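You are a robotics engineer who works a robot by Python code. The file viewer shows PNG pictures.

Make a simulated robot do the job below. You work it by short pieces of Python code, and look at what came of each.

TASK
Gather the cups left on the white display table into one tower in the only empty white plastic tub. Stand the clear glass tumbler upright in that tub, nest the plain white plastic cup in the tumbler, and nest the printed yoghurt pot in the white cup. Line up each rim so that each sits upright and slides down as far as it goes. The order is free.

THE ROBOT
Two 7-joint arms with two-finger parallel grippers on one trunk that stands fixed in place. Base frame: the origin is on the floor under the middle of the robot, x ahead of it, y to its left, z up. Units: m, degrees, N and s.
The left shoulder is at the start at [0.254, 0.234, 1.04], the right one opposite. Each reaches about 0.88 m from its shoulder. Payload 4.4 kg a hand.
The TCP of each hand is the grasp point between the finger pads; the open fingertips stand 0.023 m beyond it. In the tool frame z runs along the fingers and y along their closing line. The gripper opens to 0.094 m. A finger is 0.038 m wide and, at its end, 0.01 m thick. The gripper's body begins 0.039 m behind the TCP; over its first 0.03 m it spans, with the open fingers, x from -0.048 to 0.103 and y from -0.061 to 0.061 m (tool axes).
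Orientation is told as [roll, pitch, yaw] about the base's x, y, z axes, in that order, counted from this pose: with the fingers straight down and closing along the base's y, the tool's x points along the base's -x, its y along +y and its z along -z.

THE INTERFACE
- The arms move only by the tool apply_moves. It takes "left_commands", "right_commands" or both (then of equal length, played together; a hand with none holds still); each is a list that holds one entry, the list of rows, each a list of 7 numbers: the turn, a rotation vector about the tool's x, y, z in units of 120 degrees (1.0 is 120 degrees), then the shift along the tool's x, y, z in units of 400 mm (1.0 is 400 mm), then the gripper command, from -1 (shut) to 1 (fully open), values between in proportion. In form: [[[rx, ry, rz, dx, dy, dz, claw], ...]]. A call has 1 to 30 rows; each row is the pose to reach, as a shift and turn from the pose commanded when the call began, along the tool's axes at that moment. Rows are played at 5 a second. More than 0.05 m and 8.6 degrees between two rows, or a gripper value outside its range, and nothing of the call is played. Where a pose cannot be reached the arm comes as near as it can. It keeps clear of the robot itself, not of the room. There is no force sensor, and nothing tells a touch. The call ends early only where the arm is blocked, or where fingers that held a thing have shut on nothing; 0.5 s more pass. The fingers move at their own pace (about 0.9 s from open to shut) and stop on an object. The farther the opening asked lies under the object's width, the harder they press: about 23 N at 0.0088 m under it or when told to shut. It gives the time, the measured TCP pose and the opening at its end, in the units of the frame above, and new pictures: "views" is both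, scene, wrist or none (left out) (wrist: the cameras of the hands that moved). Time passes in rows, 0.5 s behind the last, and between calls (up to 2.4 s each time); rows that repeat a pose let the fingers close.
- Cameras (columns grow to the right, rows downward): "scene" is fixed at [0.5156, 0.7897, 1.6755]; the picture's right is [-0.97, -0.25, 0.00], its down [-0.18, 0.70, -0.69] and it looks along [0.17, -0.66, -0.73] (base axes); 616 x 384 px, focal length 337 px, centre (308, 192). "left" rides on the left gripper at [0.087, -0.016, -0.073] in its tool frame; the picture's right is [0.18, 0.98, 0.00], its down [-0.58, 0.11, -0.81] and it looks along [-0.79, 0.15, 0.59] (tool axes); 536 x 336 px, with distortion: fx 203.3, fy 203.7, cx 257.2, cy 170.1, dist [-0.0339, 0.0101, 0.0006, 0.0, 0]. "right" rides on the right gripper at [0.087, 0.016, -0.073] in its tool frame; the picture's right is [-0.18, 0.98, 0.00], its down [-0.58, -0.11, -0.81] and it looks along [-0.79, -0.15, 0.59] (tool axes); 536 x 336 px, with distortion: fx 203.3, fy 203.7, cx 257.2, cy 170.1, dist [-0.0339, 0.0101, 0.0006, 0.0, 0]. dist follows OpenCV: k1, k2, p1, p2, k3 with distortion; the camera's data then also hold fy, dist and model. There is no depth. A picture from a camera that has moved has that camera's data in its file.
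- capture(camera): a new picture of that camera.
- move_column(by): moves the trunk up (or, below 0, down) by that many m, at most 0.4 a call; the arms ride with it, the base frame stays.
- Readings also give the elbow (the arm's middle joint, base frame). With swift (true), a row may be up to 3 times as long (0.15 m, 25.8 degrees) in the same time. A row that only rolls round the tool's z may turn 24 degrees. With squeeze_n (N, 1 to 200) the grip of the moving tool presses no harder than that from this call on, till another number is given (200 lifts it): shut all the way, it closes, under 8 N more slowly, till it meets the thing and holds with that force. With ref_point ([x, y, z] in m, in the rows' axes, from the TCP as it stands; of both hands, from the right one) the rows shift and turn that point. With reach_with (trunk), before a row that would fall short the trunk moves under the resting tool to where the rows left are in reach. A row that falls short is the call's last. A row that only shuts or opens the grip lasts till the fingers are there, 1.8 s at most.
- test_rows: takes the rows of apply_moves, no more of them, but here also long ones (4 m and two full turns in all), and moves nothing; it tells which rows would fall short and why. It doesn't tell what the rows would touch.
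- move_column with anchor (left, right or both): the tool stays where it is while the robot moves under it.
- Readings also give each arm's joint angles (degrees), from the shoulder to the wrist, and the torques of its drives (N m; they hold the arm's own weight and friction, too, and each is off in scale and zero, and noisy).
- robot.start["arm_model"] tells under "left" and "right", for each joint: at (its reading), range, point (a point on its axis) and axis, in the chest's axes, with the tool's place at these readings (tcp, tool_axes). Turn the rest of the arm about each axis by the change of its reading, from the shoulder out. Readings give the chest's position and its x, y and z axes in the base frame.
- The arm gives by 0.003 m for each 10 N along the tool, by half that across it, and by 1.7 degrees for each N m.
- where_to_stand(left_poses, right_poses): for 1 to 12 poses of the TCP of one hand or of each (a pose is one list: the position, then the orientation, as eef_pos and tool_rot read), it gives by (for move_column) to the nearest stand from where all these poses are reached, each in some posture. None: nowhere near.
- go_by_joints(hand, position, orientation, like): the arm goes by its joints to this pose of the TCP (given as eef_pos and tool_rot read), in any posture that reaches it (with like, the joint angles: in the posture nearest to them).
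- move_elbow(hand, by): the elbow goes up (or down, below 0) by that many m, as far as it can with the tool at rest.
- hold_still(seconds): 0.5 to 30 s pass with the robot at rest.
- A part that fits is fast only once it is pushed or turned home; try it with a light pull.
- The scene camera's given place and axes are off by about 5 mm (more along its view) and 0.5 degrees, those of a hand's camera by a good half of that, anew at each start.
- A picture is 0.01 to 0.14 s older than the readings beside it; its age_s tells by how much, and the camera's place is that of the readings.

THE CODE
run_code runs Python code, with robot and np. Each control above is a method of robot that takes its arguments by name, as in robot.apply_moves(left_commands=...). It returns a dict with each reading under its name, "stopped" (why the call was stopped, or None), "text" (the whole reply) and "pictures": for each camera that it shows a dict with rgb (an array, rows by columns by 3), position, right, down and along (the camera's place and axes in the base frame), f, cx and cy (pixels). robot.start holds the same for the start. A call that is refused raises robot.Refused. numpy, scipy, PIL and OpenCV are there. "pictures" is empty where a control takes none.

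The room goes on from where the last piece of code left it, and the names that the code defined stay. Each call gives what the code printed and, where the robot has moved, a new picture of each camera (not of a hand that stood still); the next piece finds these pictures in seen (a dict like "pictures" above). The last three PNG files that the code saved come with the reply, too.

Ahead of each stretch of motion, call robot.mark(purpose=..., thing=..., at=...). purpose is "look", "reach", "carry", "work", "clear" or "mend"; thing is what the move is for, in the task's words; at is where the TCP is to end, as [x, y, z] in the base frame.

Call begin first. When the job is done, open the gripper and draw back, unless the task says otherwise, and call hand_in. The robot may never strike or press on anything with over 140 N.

Request:
begin()

```text
The code runs in /workdir/runs/start0.
t: 0.0
left_eef_pos: [0.4844, 0.1782, 1.1272]
left_tool_rot: [0.0, 0.1, 0.0]
left_finger_gap: 0.0941
left_joint angles: [130.6, 74.5, -32.7, 133.3, 133.4, -115.2, 102.4]
left_joint torques: [11.82, 3.81, 6.32, -3.57, 0.11, -0.05, -0.1]
left_elbow: [0.527, 0.481, 1.1254]
right_eef_pos: [0.4695, -0.245, 1.1658]
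right_tool_rot: [0.0, 0.0, -0.1]
right_finger_gap: 0.0941
right_joint angles: [140.4, 93.2, -40.8, 131.0, -40.1, 115.2, -94.1]
right_joint torques: [7.29, -0.08, 6.04, -7.73, 0.0, 0.05, -0.09]
right_elbow: [0.4272, -0.5458, 1.1584]
trunk travel left (down, up): [-0.049, 0.34]
chest position: [0.2041, -0.0003, 1.0391]
chest axes: [[0.7437, 0.0, -0.6685], [0.0, 1.0, 0.0], [0.6685, 0.0, 0.7437]]
at 0 s; pictures: scene, right, left
```

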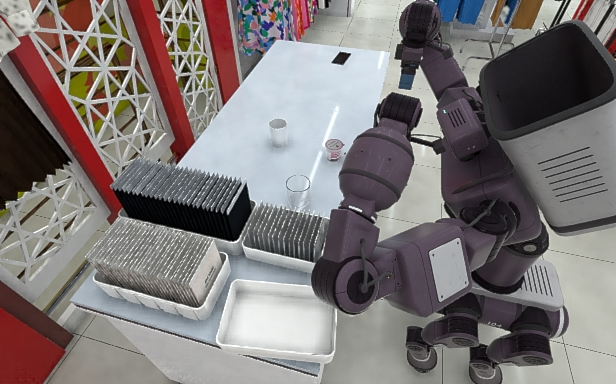

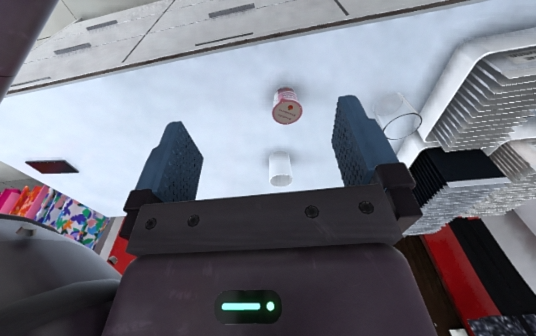

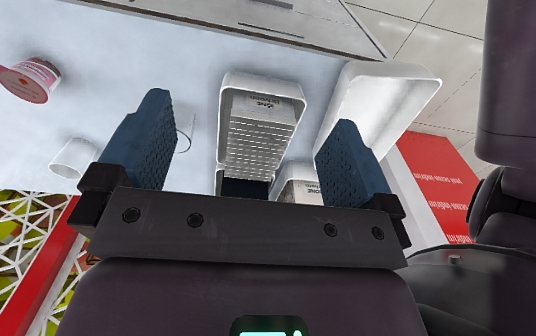

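```python
from PIL import Image
import cv2
S=robot.start
print(S.keys())
P=S['pictures']
for k,v in P.items():
    print(k,{a:(b if a!='rgb' else b.shape) for a,b in v.items()})
print(S['arm_model'])
def save(p,name,box=None,s=3):
    im=Image.fromarray(p['rgb'])
    if box: im=im.crop(box)
    im=im.resize((int(im.width*s),int(im.height*s)),Image.LANCZOS)
    im.save(name)
save(P['scene'],'a.png',(200,90,420,384),4)
save(P['right'],'b.png',(230,60,450,210),6)
save(P['left'],'c.png',(0,0,536,336),2.5)
```

```text
dict_keys(['stopped', 'text', 't', 'left_eef_pos', 'left_tool_rot', 'left_finger_gap', 'left_joint angles', 'left_joint torques', 'left_elbow', 'right_eef_pos', 'right_tool_rot', 'right_finger_gap', 'right_joint angles', 'right_joint torques', 'right_elbow', 'trunk travel left (down, up)', 'chest position', 'chest axes', 'pictures', 'arm_model'])
scene {'position': array([0.5156, 0.7897, 1.6755]), 'right': array([-0.9677, -0.2519,  0.    ]), 'down': array([-0.1832,  0.7036, -0.6866]), 'along': array([ 0.173 , -0.6644, -0.7271]), 'f': 336.9, 'cx': 308.0, 'cy': 192.0, 'age_s': 0.024, 'rgb': (384, 616, 3)}
right {'position': array([ 0.3828, -0.2298,  1.2382]), 'right': array([ 1.853e-01,  9.827e-01, -4.000e-04]), 'down': array([ 0.5803, -0.1091,  0.807 ]), 'along': array([ 0.793 , -0.1498, -0.5904]), 'f': 203.3, 'cx': 257.2, 'cy': 170.1, 'fy': 203.7, 'dist': array([-0.0339,  0.0101,  0.0006,  0.    ,  0.    ]), 'model': 'radial', 'age_s': 0.012, 'rgb': (336, 536, 3)}
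left {'position': array([0.397 , 0.1616, 1.2014]), 'right': array([-0.1842,  0.9829, -0.0012]), 'down': array([0.5818, 0.11  , 0.8058]), 'along': array([ 0.7922,  0.1478, -0.5921]), 'f': 203.3, 'cx': 257.2, 'cy': 170.1, 'fy': 203.7, 'dist': array([-0.0339,  0.0101,  0.0006,  0.    ,  0.    ]), 'model': 'radial', 'age_s': 0.043, 'rgb': (336, 536, 3)}
{'left': {'at': [130.62, 74.52, -32.7, 133.28, 133.35, -115.17, 102.36], 'range': [[-66.0, 170.0], [-23.0, 147.0], [-147.0, 147.0], [2.0, 144.0], [-164.0, 164.0], [-115.0, 115.0], [-172.0, 172.0]], 'point': [[0.02, 0.1708, 0.0], [0.0366, 0.2341, 0.0345], [0.0826, 0.3128, 0.1001], [0.1836, 0.4787, 0.2789], [0.1412, 0.3851, 0.3305], [0.0406, 0.1773, 0.3744], [0.0773, 0.1773, 0.3335]], 'axis': [[0.0, -0.9553, -0.2955], [-0.6511, -0.2243, 0.7251], [-0.4097, -0.7004, -0.5845], [0.8894, -0.449, -0.0854], [0.4284, 0.8841, -0.1867], [-0.7264, 0.2141, -0.653], [-0.6686, 0.0, 0.7437]], 'slides': [False, False, False, False, False, False, False], 'tcp': [0.1489, 0.1773, 0.2539], 'tool_axes': [[-0.7437, 0.0, -0.6686], [-0.0001, 1.0, 0.0], [0.6686, 0.0, -0.7437]]}, 'right': {'at': [140.39, 93.18, -40.81, 131.03, -40.14, 115.16, -94.08], 'range': [[-66.0, 170.0], [-23.0, 147.0], [-147.0, 147.0], [2.0, 144.0], [-164.0, 164.0], [-115.0, 115.0], [-172.0, 172.0]], 'point': [[0.02, -0.1708, 0.0], [0.0339, -0.2333, 0.037], [0.0513, -0.3313, 0.0892], [0.0861, -0.5459, 0.2389], [0.0599, -0.4578, 0.3081], [0.0044, -0.2456, 0.3926], [0.0412, -0.2456, 0.3516]], 'axis': [[0.0, -0.9553, 0.2955], [0.7704, -0.1884, -0.6091], [0.1544, -0.8718, 0.4649], [-0.9717, -0.2191, -0.0882], [-0.2361, 0.9029, 0.3593], [-0.7423, 0.0711, -0.6663], [0.668, 0.0, -0.7442]], 'slides': [False, False, False, False, False, False, False], 'tcp': [0.1126, -0.2456, 0.272], 'tool_axes':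 [[-0.7442, -0.0001, -0.668], [0.0, 1.0, -0.0001], [0.668, 0.0, -0.7442]]}}
at 0 s; pictures: a.png, b.png, c.png
```

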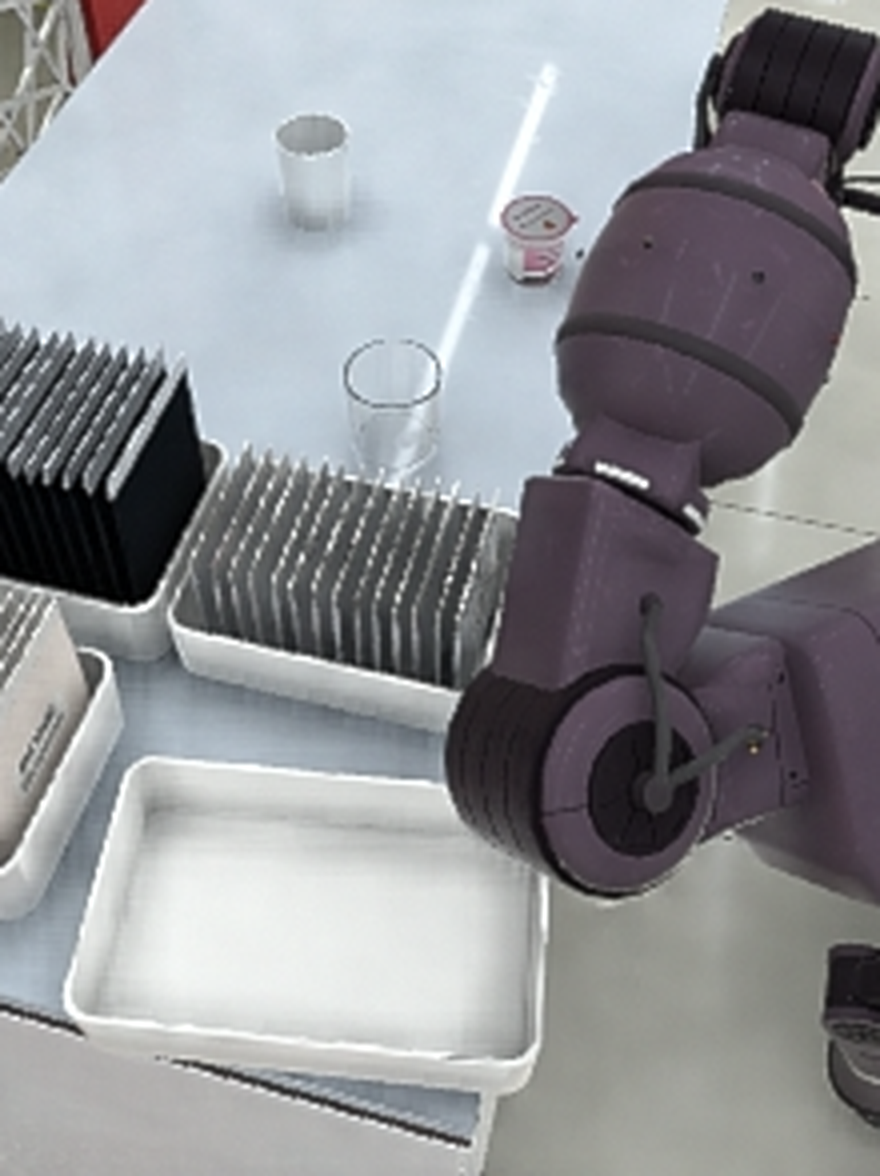

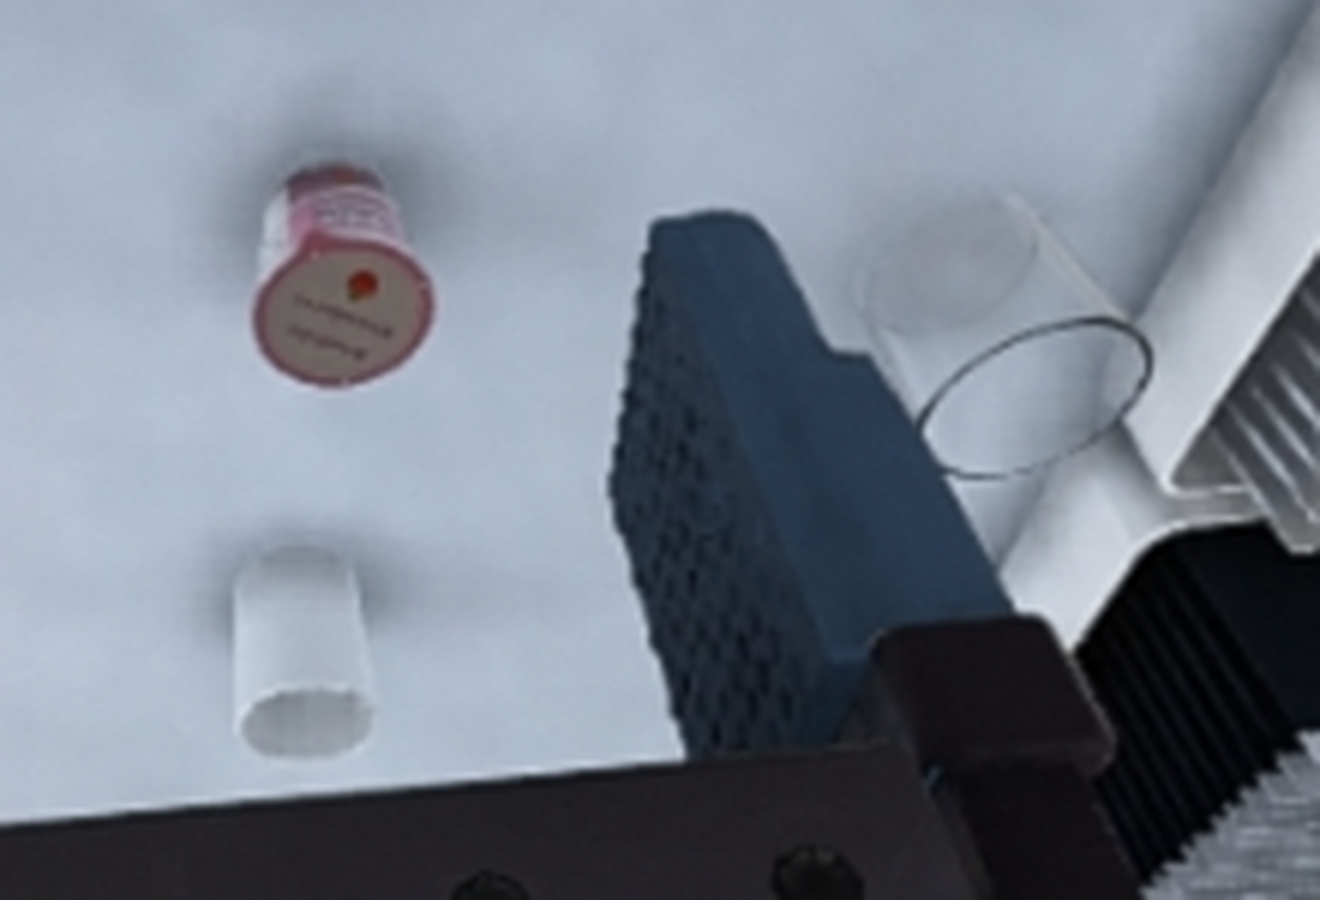

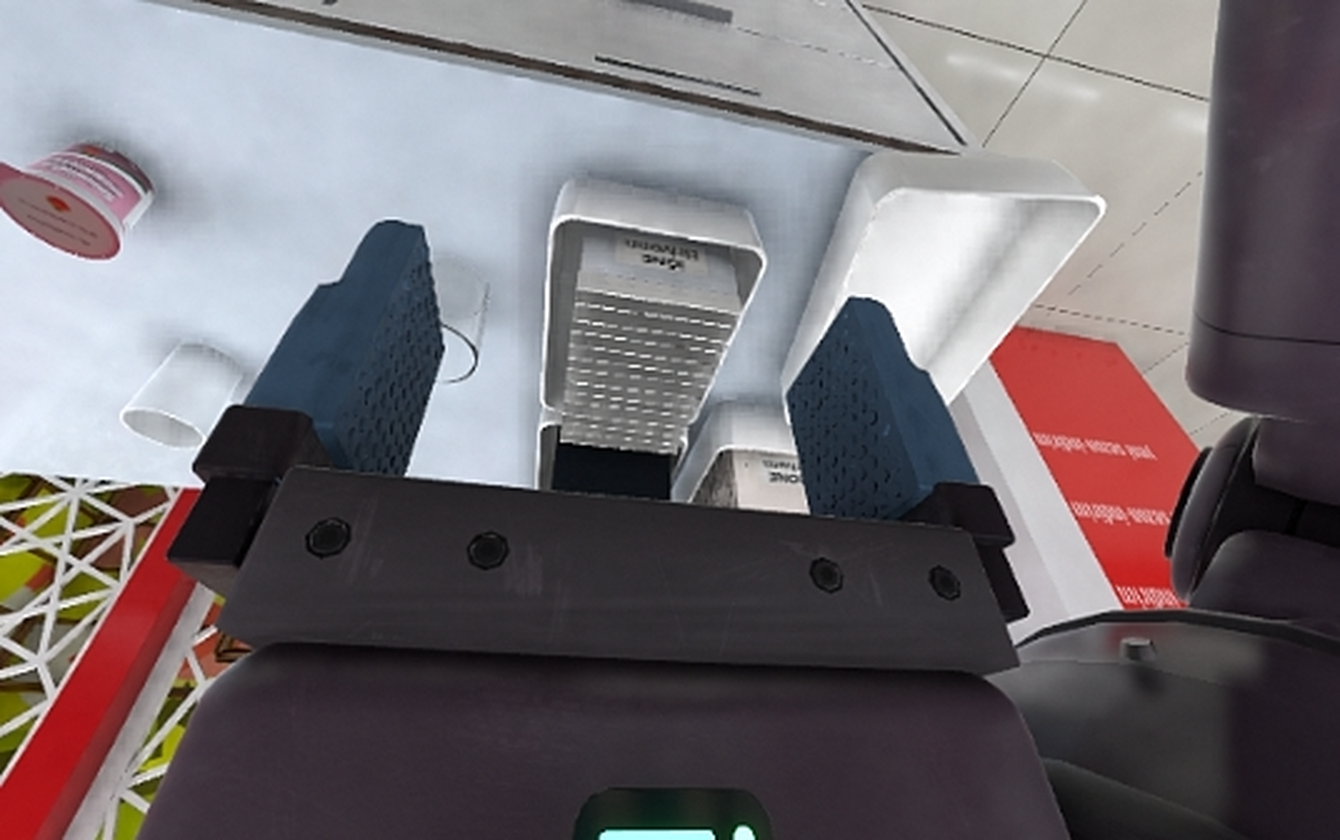

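```python
from scipy.spatial.transform import Rotation as Rot
from scipy.optimize import least_squares
from PIL import ImageDraw
def proj(p,X):
    X=np.atleast_2d(X)-p['position']
    z=X@p['along']; x=X@p['right']/z; y=X@p['down']/z
    if 'dist' in p and p['dist'] is not None:
        k1,k2,p1,p2,k3=p['dist']; r2=x*x+y*y
        f=1+k1*r2+k2*r2**2+k3*r2**3
        x,y=x*f+2*p1*x*y+p2*(r2+2*x*x), y*f+p1*(r2+2*y*y)+2*p2*x*y
    return np.c_[p['cx']+p['f']*x,p['cy']+p.get('fy',p['f'])*y]
def ray(p,uv):
    uv=np.atleast_2d(np.array(uv,float))
    if 'dist' in p and p['dist'] is not None:
        K=np.array([[p['f'],0,p['cx']],[0,p['fy'],p['cy']],[0,0,1]])
        n=cv2.undistortPointsIter(uv.reshape(-1,1,2),K,np.array(p['dist']),None,None,(3,100,1e-9)).reshape(-1,2)
    else: n=(uv-[p['cx'],p['cy']])/p['f']
    d=n[:,:1]*p['right']+n[:,1:]*p['down']+p['along']
    return d/np.linalg.norm(d,axis=1)[:,None]
def onz(p,uv,z):
    d=ray(p,uv); t=(z-p['position'][2])/d[:,2]
    return p['position']+d*t[:,None]
def tri(obs):
    A=np.zeros((3,3));b=np.zeros(3)
    for p,uv in obs:
        d=ray(p,uv)[0];M=np.eye(3)-np.outer(d,d);A+=M;b+=M@p['position']
    X=np.linalg.solve(A,b)
    return X,[np.round(proj(p,X)[0]-uv,1) for p,uv in obs]
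def avg(cam,n=6):
    L=[robot.capture(camera=cam)['pictures'][cam] for i in range(n)]
    p=dict(L[-1]);p['rgb']=np.mean([l['rgb'].astype(float) for l in L],0).round().astype(np.uint8)
    return p
A0={c:avg(c) for c in ['scene','left','right']}
def zoom(p,box,s,curves=[],stretch=True,grid=10):
    a=p['rgb'][box[1]:box[3],box[0]:box[2]].astype(float)
    if stretch:
        lo,hi=np.percentile(a,[0.5,99.8]);a=np.clip((a-lo)/(hi-lo),0,1)*255
    im=Image.fromarray(a.astype(np.uint8)).resize((a.shape[1]*s,a.shape[0]*s),Image.BICUBIC)
    d=ImageDraw.Draw(im)
    f=lambda u,v:((u-box[0]+.5)*s,(v-box[1]+.5)*s)
    for u in range(box[0],box[2]):
        if u%grid==0:
            x=f(u,0)[0];d.line([(x,0),(x,8)],fill='red');d.text((x+2,8),str(u),fill='red')
    for v in range(box[1],box[3]):
        if v%grid==0:
            y=f(0,v)[1];d.line([(0,y),(8,y)],fill='red');d.text((10,y-5),str(v),fill='red')
    for c in curves:
        for u,v in proj(p,c):
            x,y=f(u,v);d.ellipse([x-1,y-1,x+1,y+1],fill=(0,255,0))
    return im
zoom(A0['scene'],(260,110,360,220),10).save('a.png')
zoom(A0['right'],(260,80,430,195),8).save('b.png')
zoom(A0['left'],(0,45,205,190),7).save('c.png')
print(tri([(P['scene'],(278,123.3)),(P['right'],(280.7,180)),(P['left'],(64.3,170.5))]))
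print(tri([(P['scene'],(333.7,143.5)),(P['right'],(287,111.8))]))
print(tri([(P['scene'],(297.7,183)),(P['right'],(402,126))]))
```

```text
(array([ 0.90845793, -0.25768875,  0.8933269 ]), [array([ 0.6, -0. ]), array([-0.7, -0.2]), array([1.7, 0.9])])
(array([ 0.67668444, -0.21811306,  0.86866646]), [array([0. , 0.1]), array([-0. ,  0.1])])
(array([0.74700541, 0.03774773, 0.88711383]), [array([-0.1, -0.1]), array([ 0.1, -0.3])])
at 0 s; pictures: a.png, b.png, c.png
```

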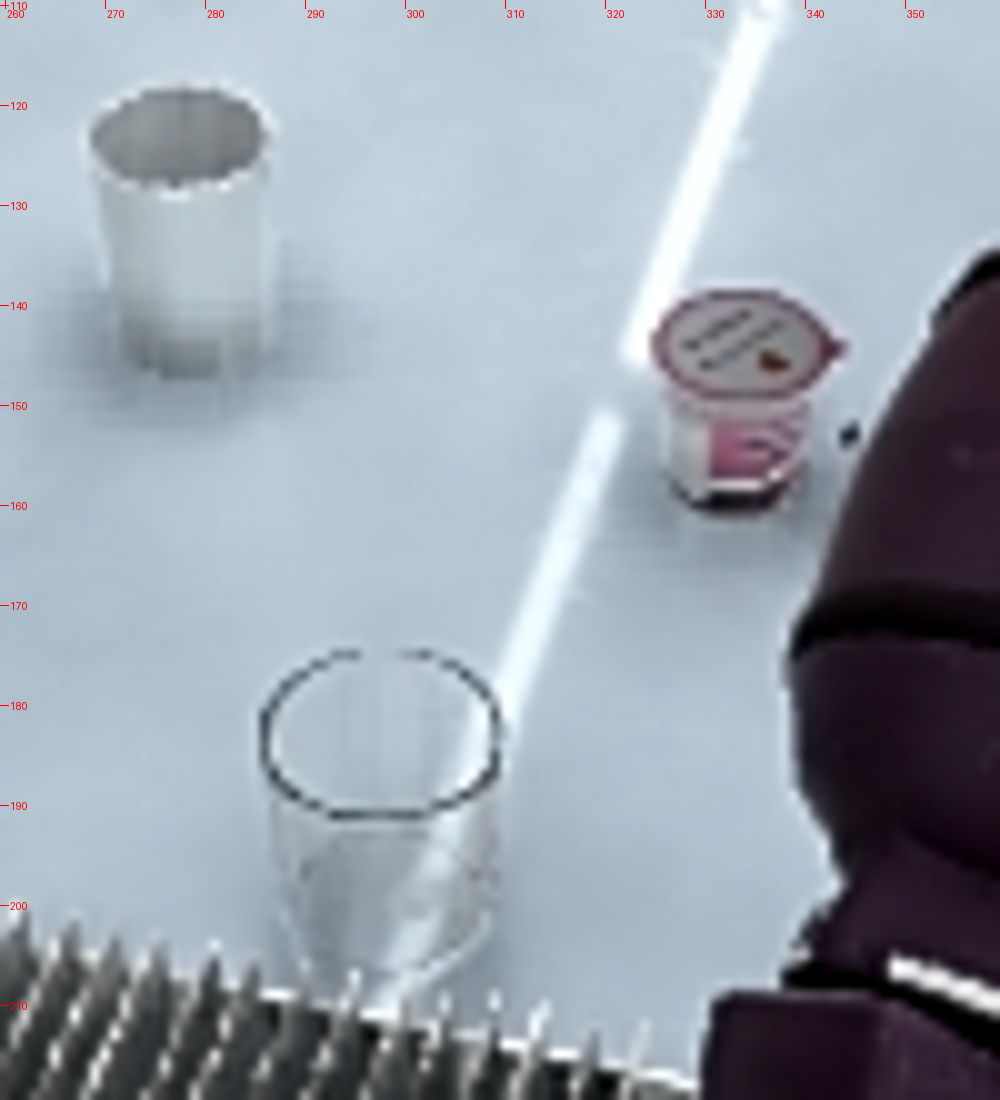

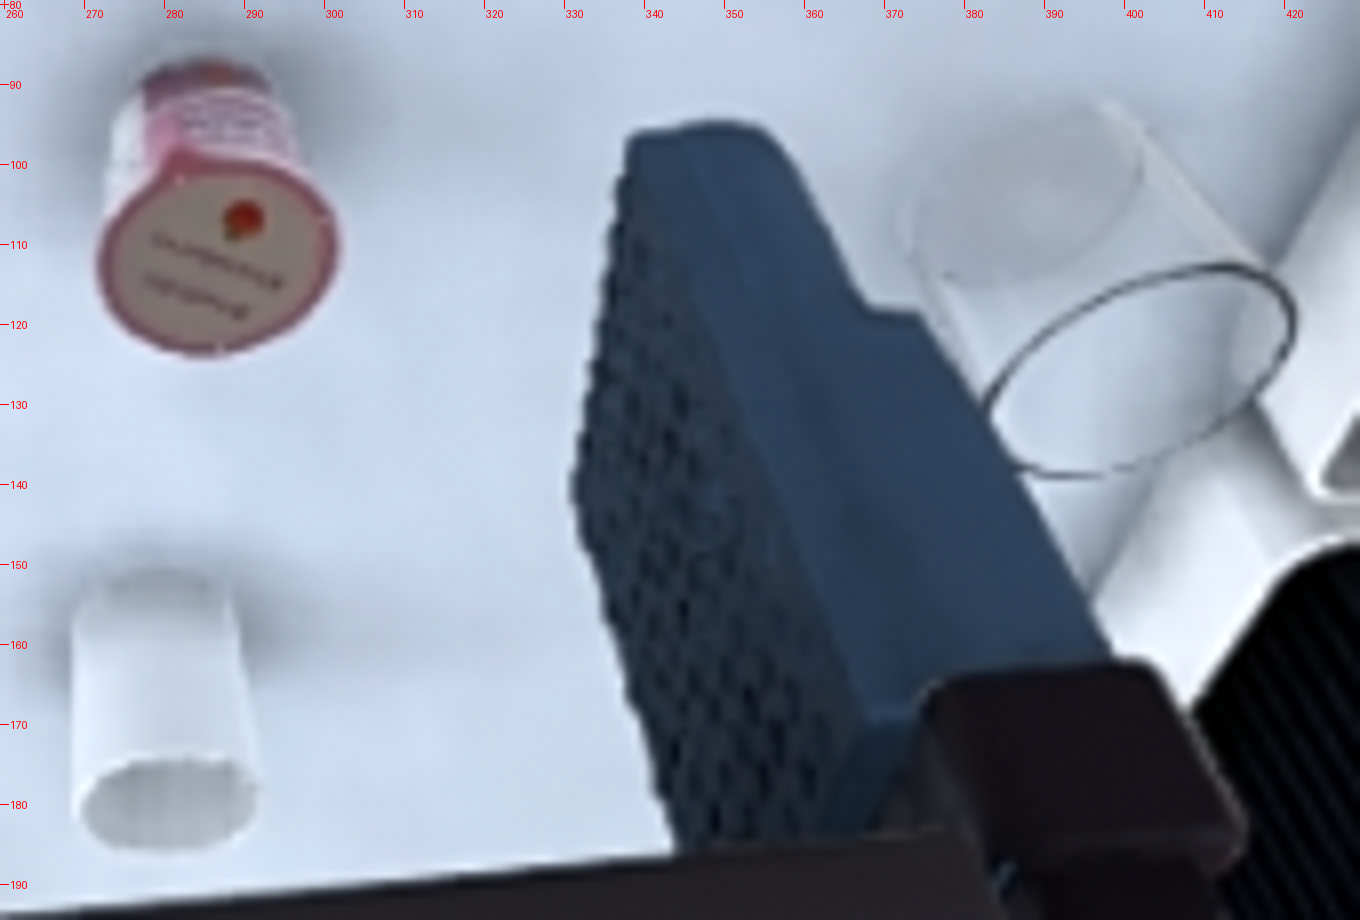

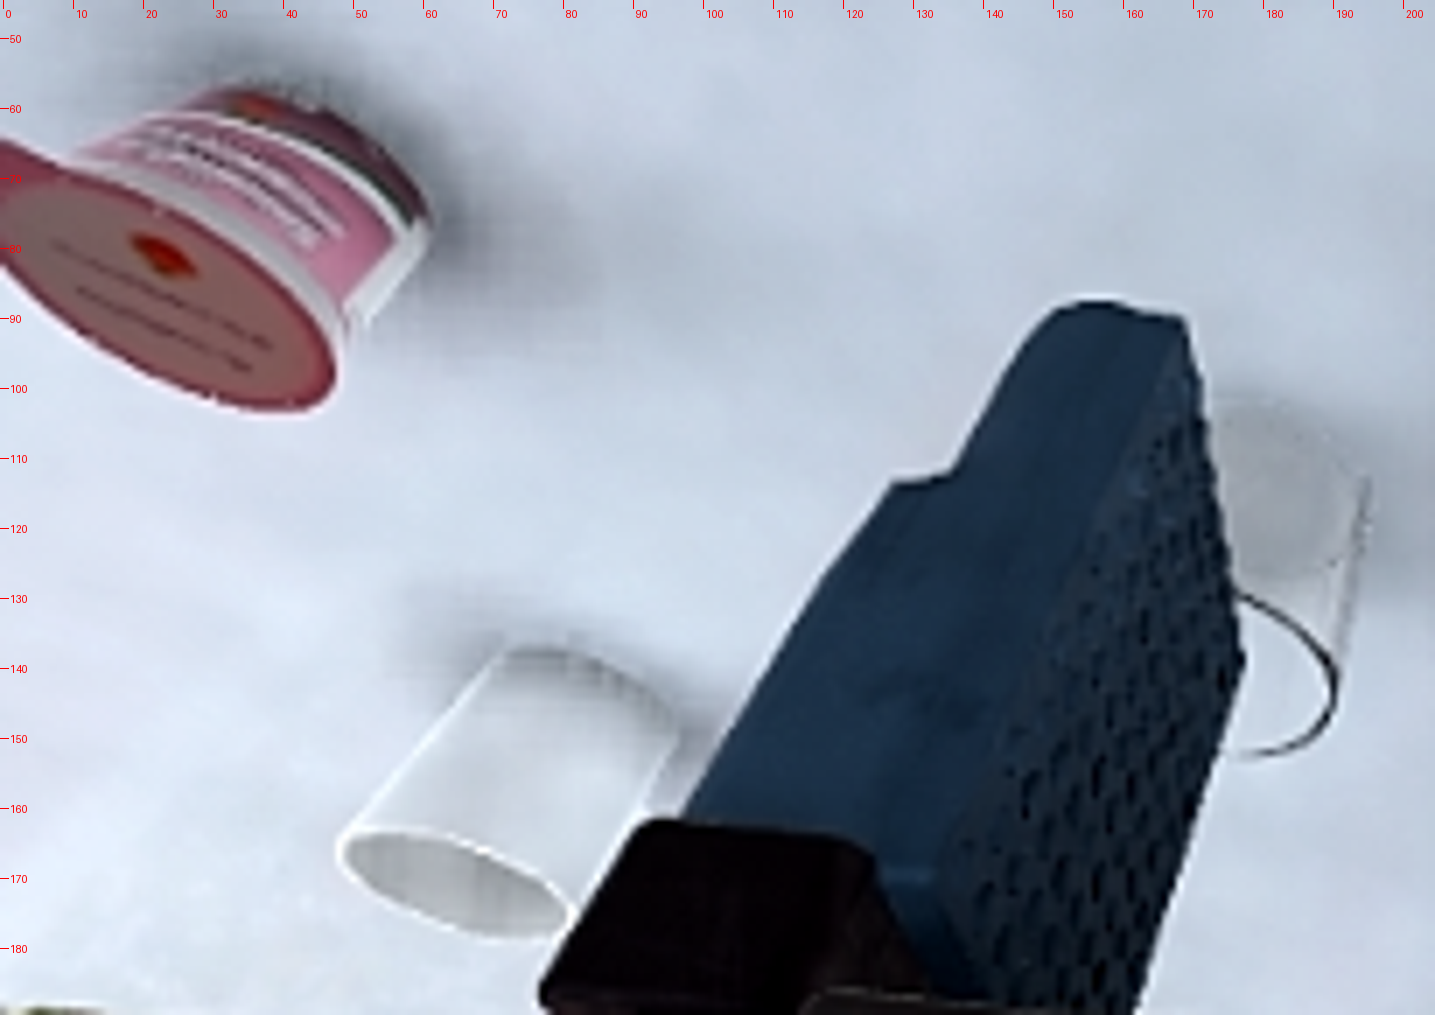

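```python
def Z(box,s,pts): return np.array(pts,float)/s+np.array(box[:2])-0.5
zs=lambda q:Z((260,110),10,q); zr=lambda q:Z((260,80),8,q); zl=lambda q:Z((0,45),7,q)
def circ(c,r,n=60):
    t=np.linspace(0,2*np.pi,n,endpoint=False);return np.array(c)+r*np.c_[np.cos(t),np.sin(t),0*t]
def cres(p,pts,c,r):
    q=proj(p,circ(c,r,720))
    return np.array([cv2.pointPolygonTest((q*100).astype(np.float32),(float(u*100),float(v*100)),True)/100 for u,v in pts])
def fitc(obs,x0,z=None):
    def f(x):
        c=[x[0],x[1],x[2] if z is None else z]
        return np.concatenate([cres(p,pts,c,x[3]) for p,pts in obs])
    r=least_squares(f,x0,diff_step=1e-3,x_scale=0.01)
    x=r.x.copy()
    if z is not None:x[2]=z
    return np.round(x,4),round(float(np.sqrt(np.mean(r.fun**2))),2)
s,l,r=A0['scene'],A0['left'],A0['right']
g_s=zs([(262,737),(275,695),(310,665),(350,653),(420,654),(460,672),(490,700),(499,740),(485,778),(440,808),(380,818),(320,808),(280,780)])
g_r=zr([(987,410),(1010,365),(1060,320),(1130,283),(1220,267),(1275,285),(1294,320),(1275,375),(1220,423),(1150,462),(1070,475),(1020,468)])
g_l=zl([(1240,595),(1290,620),(1325,660),(1334,695),(1320,732),(1285,752),(1245,755)])
print('glass',fitc([(s,g_s),(r,g_r),(l,g_l)],[.747,.038,.887,.04]),fitc([(r,g_r),(l,g_l)],[.747,.038,.887,.04]))
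w_s=zs([(88,137),(120,100),(185,85),(245,100),(270,135),(240,175),(175,191),(115,175)])
w_r=zr([(78,808),(110,767),(175,754),(235,765),(260,800),(230,840),(165,853),(105,842)])
w_l=zl([(338,852),(365,830),(420,829),(490,848),(550,882),(574,915),(555,935),(500,939),(430,920),(365,887)])
print('white',fitc([(s,w_s),(r,w_r),(l,w_l)],[.908,-.257,.893,.035]),fitc([(r,w_r),(l,w_l)],[.908,-.257,.893,.035]))
y_s=zs([(651,345),(675,307),(740,288),(800,305),(815,378),(745,402),(680,388)])
y_r=zr([(97,265),(115,212),(230,158),(300,175),(340,245),(310,312),(210,357),(130,332)])
y_l=zl([(120,183),(220,230),(300,295),(337,365),(315,405),(265,413),(170,388),(70,330),(5,268)])
print('yog',fitc([(s,y_s),(r,y_r),(l,y_l)],[.677,-.218,.868,.035]),fitc([(r,y_r),(l,y_l)],[.677,-.218,.868,.035]))
zoom(s,(200,190,350,384),6).save('a.png')
zoom(l,(205,45,455,215),5).save('b.png')
zoom(r,(400,10,536,200),6).save('c.png')
```

```text
glass (array([0.7478, 0.0367, 0.8874, 0.0389]), 0.5) (array([0.7481, 0.0367, 0.8874, 0.0388]), 0.6)
white (array([ 0.9097, -0.2581,  0.8933,  0.0361]), 0.55) (array([ 0.9049, -0.2561,  0.8957,  0.0356]), 0.4)
yog (array([ 0.6751, -0.2193,  0.8675,  0.0338]), 0.85) (array([ 0.6743, -0.219 ,  0.8683,  0.0337]), 0.95)
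at 0 s; pictures: a.png, b.png, c.png
```

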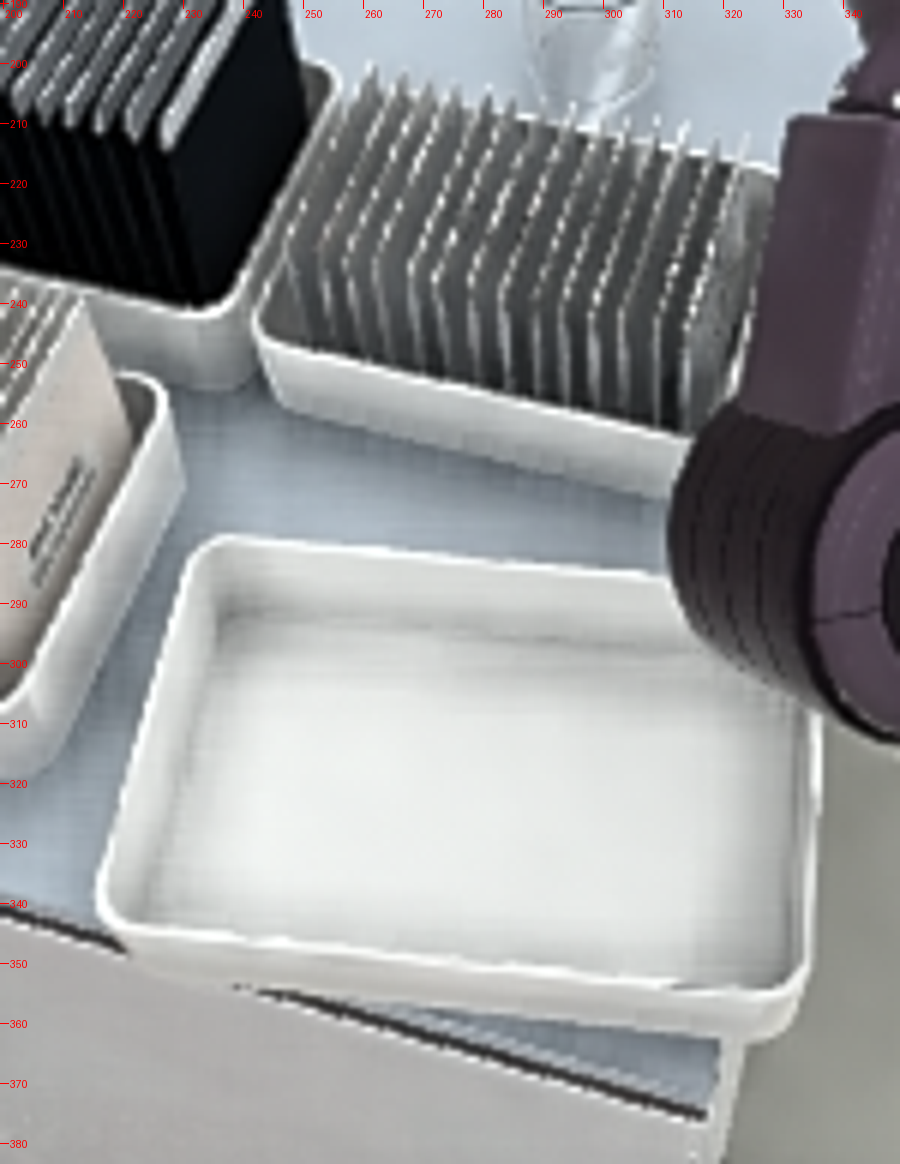

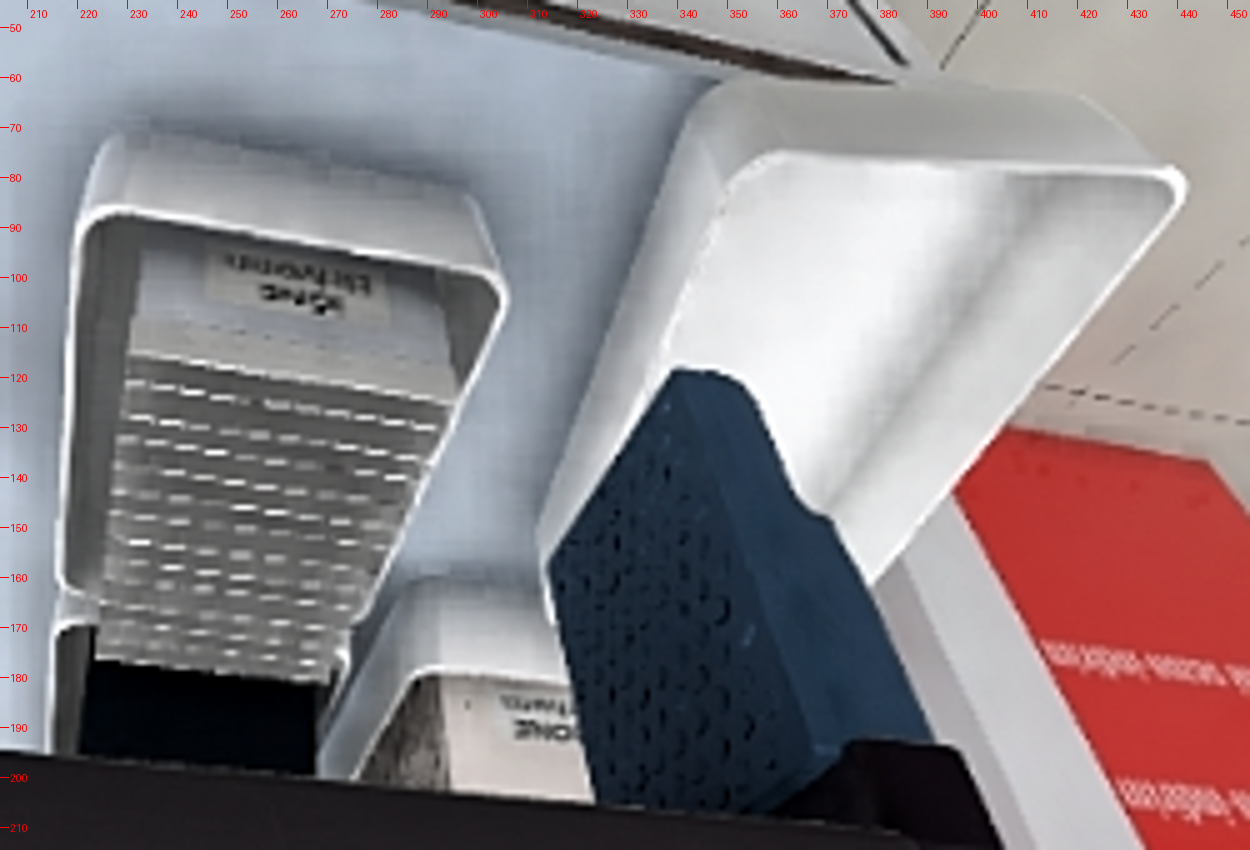

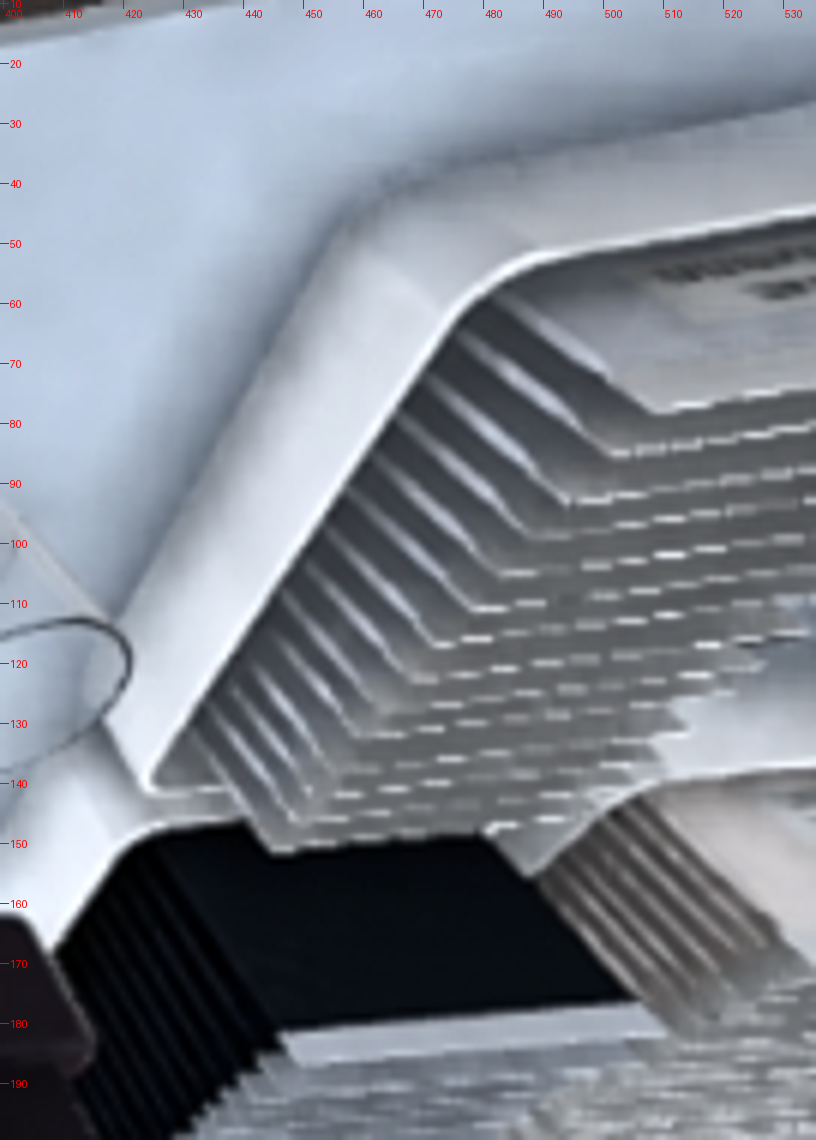

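```python
def fitb(obs,c,x0):
    f=lambda x:np.concatenate([cres(p,pts,[c[0],c[1],x[0]],x[1]) for p,pts in obs])
    r=least_squares(f,x0,diff_step=1e-3,x_scale=0.01);return np.round(r.x,4),np.sqrt(np.mean(r.fun**2))
print('yog base',fitb([(s,zs([(672,490),(700,510),(735,516),(770,510),(795,490)])),(r,zr([(145,78),(175,63),(210,59),(245,65),(270,82)])),(l,zl([(230,88),(280,92),(340,115),(400,165),(428,215)]))],(.675,-.219),[.8,.025]))
print('white base',fitb([(s,zs([(118,350),(145,372),(190,381),(235,374),(265,350)])),(r,zr([(85,595),(120,573),(160,567),(200,572),(230,592)])),(l,zl([(505,652),(545,647),(600,660),(655,692),(680,730)]))],(.907,-.257),[.8,.028]))
print('glass base',fitb([(s,zs([(400,1003),(440,978),(475,945),(290,950)])),(r,zr([(897,215),(920,165),(980,120),(1050,97),(1105,102)])),(l,zl([(1250,398),(1300,410),(1345,443),(1367,485)]))],(.748,.037),[.8,.033]))
z2s=lambda q:Z((200,190),6,q); z2l=lambda q:Z((205,45),5,q); z2r=lambda q:Z((400,10),6,q)
print('tub near-left corner',tri([(s,z2s((797,985))),(l,z2l((1182,178)))]))
print('tub2 far-left',tri([(s,z2s((260,330))),(l,z2l((360,620)))]))
print('tub2 near-right',tri([(r,z2r((495,280))),(l,z2l((95,218)))]))
print('tub2 far-right',tri([(r,z2r((150,787))),(l,z2l((65,588)))]))
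print('packets',tri([(r,z2r((655,413))),(l,z2l((130,352)))]),tri([(r,z2r((275,853))),(l,z2l((97,660)))]))
print('black top',tri([(r,z2r((285,1035))),(s,(246,181))]))
for z in (.85,.86):
  print(z,onz(s,z2s([(200,540),(660,578),(818,720),(800,990),(100,915)]),z).round(3), onz(l,z2l([(750,160),(1182,178),(545,560),(875,580)]),z).round(3))
print('table',onz(s,z2s([(0,908),(705,1112),(720,1045)]),.8).round(3),onz(l,z2l([(400,0),(700,75)]),.8).round(3),onz(s,[(388,53),(382,100)],.8).round(3),onz(r,[(10,97),(200,55),(420,14)],.8).round(3))
print('phone',tri([(s,(341,58)),(r,(52,166.5))]))
```

```text
yog base (array([0.8046, 0.0247]), np.float64(1.1052258657540293))
white base (array([0.8018, 0.0344]), np.float64(0.6312657775168684))
glass base (array([0.7922, 0.0324]), np.float64(1.0691574003631734))
tub near-left corner (array([0.52624016, 0.52302923, 0.85771614]), [array([0.4, 0.3]), array([-0.6,  0.6])])
tub2 far-left (array([0.83760845, 0.29752509, 0.86116471]), [array([0.3, 0.7]), array([-0.5,  0.6])])
tub2 near-right (array([0.6192361 , 0.13885867, 0.85927106]), [array([ 0.4, -1.9]), array([-0.1,  1.7])])
tub2 far-right (array([0.83749791, 0.13506166, 0.86213403]), [array([-0.1, -0.5]), array([-0. ,  0.5])])
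packets (array([0.63574634, 0.15746619, 0.91171361]), [array([ 0.3, -1.8]), array([-0.1,  1.6])]) (array([0.82902183, 0.15659144, 0.91171172]), [array([-0.1, -0.5]), array([-0. ,  0.5])])
black top (array([0.87145971, 0.15106744, 0.97372621]), [array([ 0.1, -0.1]), array([-0.1, -0.1])])
0.85 [[0.827 0.402 0.85 ]
 [0.621 0.368 0.85 ]
 [0.541 0.414 0.85 ]
 [0.526 0.522 0.85 ]
 [0.8   0.564 0.85 ]] [[0.554 0.37  0.85 ]
 [0.528 0.531 0.85 ]
 [0.779 0.386 0.85 ]
 [0.76  0.574 0.85 ]]
0.86 [[0.823 0.406 0.86 ]
 [0.62  0.373 0.86 ]
 [0.54  0.419 0.86 ]
 [0.526 0.525 0.86 ]
 [0.796 0.567 0.86 ]] [[0.549 0.364 0.86 ]
 [0.524 0.521 0.86 ]
 [0.768 0.38  0.86 ]
 [0.75  0.562 0.86 ]]
table [[0.859 0.558 0.8  ]
 [0.554 0.559 0.8  ]
 [0.553 0.534 0.8  ]] [[0.545 0.24  0.8  ]
 [0.548 0.361 0.8  ]] [[ 0.553 -1.212  0.8  ]
 [ 0.533 -0.69   0.8  ]] [[ 0.553 -0.89   0.8  ]
 [ 0.553 -0.383  0.8  ]
 [ 0.557  0.036  0.8  ]]
phone (array([ 0.80416085, -1.06134466,  0.8071858 ]), [array([-0. ,  0.2]), array([-0.2,  0.2])])
at 0 s; pictures: none, as the robot has not moved
```

```python
from scipy.interpolate import PchipInterpolator
from scipy.spatial.transform import Slerp
R0=np.diag([-1.,1,-1])
def Rm(rpy): return Rot.from_euler('xyz',rpy,degrees=True).as_matrix()@R0
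cmd={h:[np.array(S[h+'_eef_pos']),Rm(S[h+'_tool_rot']),1.0] for h in('left','right')}
def g(w): return float(np.clip(2*w/0.094-1,-1,1))
def rounded(pts,rad):
    pts=[np.array(p,float) for p in pts];out=[pts[0]]
    for i in range(1,len(pts)-1):
        a,b,c=pts[i-1:i+2];la,lc=np.linalg.norm(a-b),np.linalg.norm(c-b)
        ra=min(rad,la*(0.5 if i>1 else 0.9));rc=min(rad,lc*(0.5 if i<len(pts)-2 else 0.9))
        p0=b+(a-b)/la*ra;p2=b+(c-b)/lc*rc
        out+=[(1-t)**2*p0+2*t*(1-t)*b+t*t*p2 for t in np.linspace(0,1,20)]
    out.append(pts[-1]);return np.array(out)
def plan(h,pts,rpy=(0,0,0),grip=None,step=0.04,rad=0.04,nmin=2,ramp=3):
    p0,Ra,g0=cmd[h];Q=rounded([p0]+list(pts),rad)
    sl=np.r_[0,np.cumsum(np.linalg.norm(np.diff(Q,axis=0),axis=1))];L=sl[-1]
    Rb=Rm(rpy);ang=np.degrees(Rot.from_matrix(Ra.T@Rb).magnitude())
    n=nmin
    while True:
        i=np.arange(n);w=np.minimum(np.minimum(i+1,n-i)/ramp,1.);w=w/w.sum()
        if w.max()*L<=step and w.max()*ang<=7.5:break
        n+=1
    u=np.clip(np.cumsum(w),0,1);sp=Slerp([0,1],Rot.from_matrix([Ra,Rb]))
    gg=g0 if grip is None else grip
    return [(np.array([np.interp(t*L,sl,Q[:,k]) for k in range(3)]),sp(t).as_matrix(),g0+(gg-g0)*min(1,t*2)) for t in u]
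def rows(h,poses):
    p0,Ra,_=cmd[h]
    return [[[float(v) for v in np.r_[np.degrees(Rot.from_matrix(Ra.T@R).as_rotvec())/120,Ra.T@(p-p0)/0.4,gr]] for p,R,gr in poses]]
def show(o,h):
    print('t',o['t'],'stopped',o['stopped'],h,o[h+'_eef_pos'],o[h+'_tool_rot'],'gap',o[h+'_finger_gap'],'cmd',cmd[h][0].round(4));print(' q',o[h+'_joint angles'],'tau',o[h+'_joint torques'],'elbow',o[h+'_elbow'],'chest',o['chest position'])
def go(views='none',squeeze=None,**hp):
    kw={h+'_commands':rows(h,ps) for h,ps in hp.items()}
    if squeeze: kw['squeeze_n']=squeeze
    o=robot.apply_moves(views=views,**kw)
    for h,ps in hp.items():
        cmd[h]=list(ps[-1]);show(o,h)
    if o['stopped']:print(o['text'])
    return o
def test(h,pts,rpy=(0,0,0)):
    print(robot.test_rows(**{h+'_commands':rows(h,[(np.array(p),Rm(rpy),1) for p in pts])})['text'])
test('right',[(.9,-.257,.97),(.907,-.257,.9),(.907,-.257,1.03),(.748,.037,1.03),(.748,.037,.91),(.748,.037,.97),(.675,-.219,.97),(.675,-.219,.88),(.675,-.219,1.02),(.748,.037,1.02),(.748,.037,.92),(.748,.037,1.0),(.6,-.25,1.08)])
test('left',[(.748,.037,1.0),(.748,.037,.875),(.748,.037,1.04),(.675,.465,1.04),(.675,.465,.88),(.675,.465,1.04)])
test('left',[(.907,-.257,.92)])
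test('right',[(.65,.44,.92)])
```

```text
every row is in reach
every row is in reach
left hand would fall short: row 1 (row 1: the arm would meet the robot's body; short by 0.124 m and 0.0 degrees; no clear posture reaches the last pose from here; with reach_with the robot looks for a place from which the rows are in reach)
right hand would fall short: row 1 (row 1: the arm would meet the other arm; short by 0.33 m and 0.0 degrees; no clear posture reaches the last pose from here; with reach_with the robot looks for a place from which the rows are in reach)
at 0 s; pictures: scene
```

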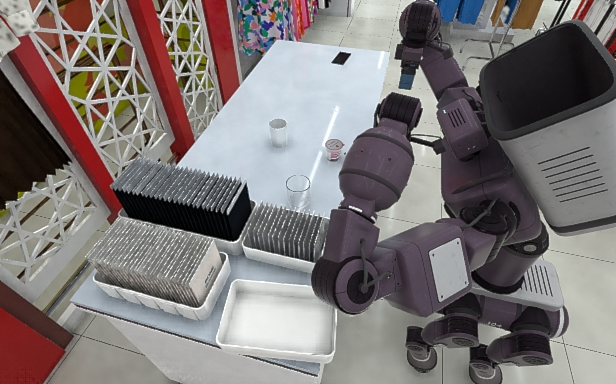

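```python
robot.mark(purpose='reach',thing='plain white plastic cup',at=[0.906,-0.257,0.905])
o=go(right=plan('right',[(.895,-.257,1.02),(.905,-.257,.945)],step=.047,rad=.08))
A1={c:avg(c) for c in['right','scene','left']}
cw=[circ((.906,-.2565,.895),.036),circ((.906,-.2565,.80),.031)]
zoom(A1['right'],(190,50,350,170),8,cw).save('a.png')
zoom(A1['scene'],(250,80,320,160),11,cw).save('b.png')
zoom(A1['left'],(10,125,110,205),11,cw).save('c.png')
```

```text
t 3.2 stopped None right [0.9027, -0.2577, 0.9449] [0.0, 0.0, -0.1] gap 0.0941 cmd [ 0.905 -0.257  0.945]
 q [127.0, 59.8, -71.7, 60.7, -88.7, 96.2, -150.3] tau [18.89, 9.0, 9.7, 0.39, -0.04, -0.1, -0.02] elbow [0.5884, -0.4011, 1.0692] chest [0.2029, 0.0007, 1.0399]
at 3 s; pictures: scene, right, a.png, b.png, c.png
```

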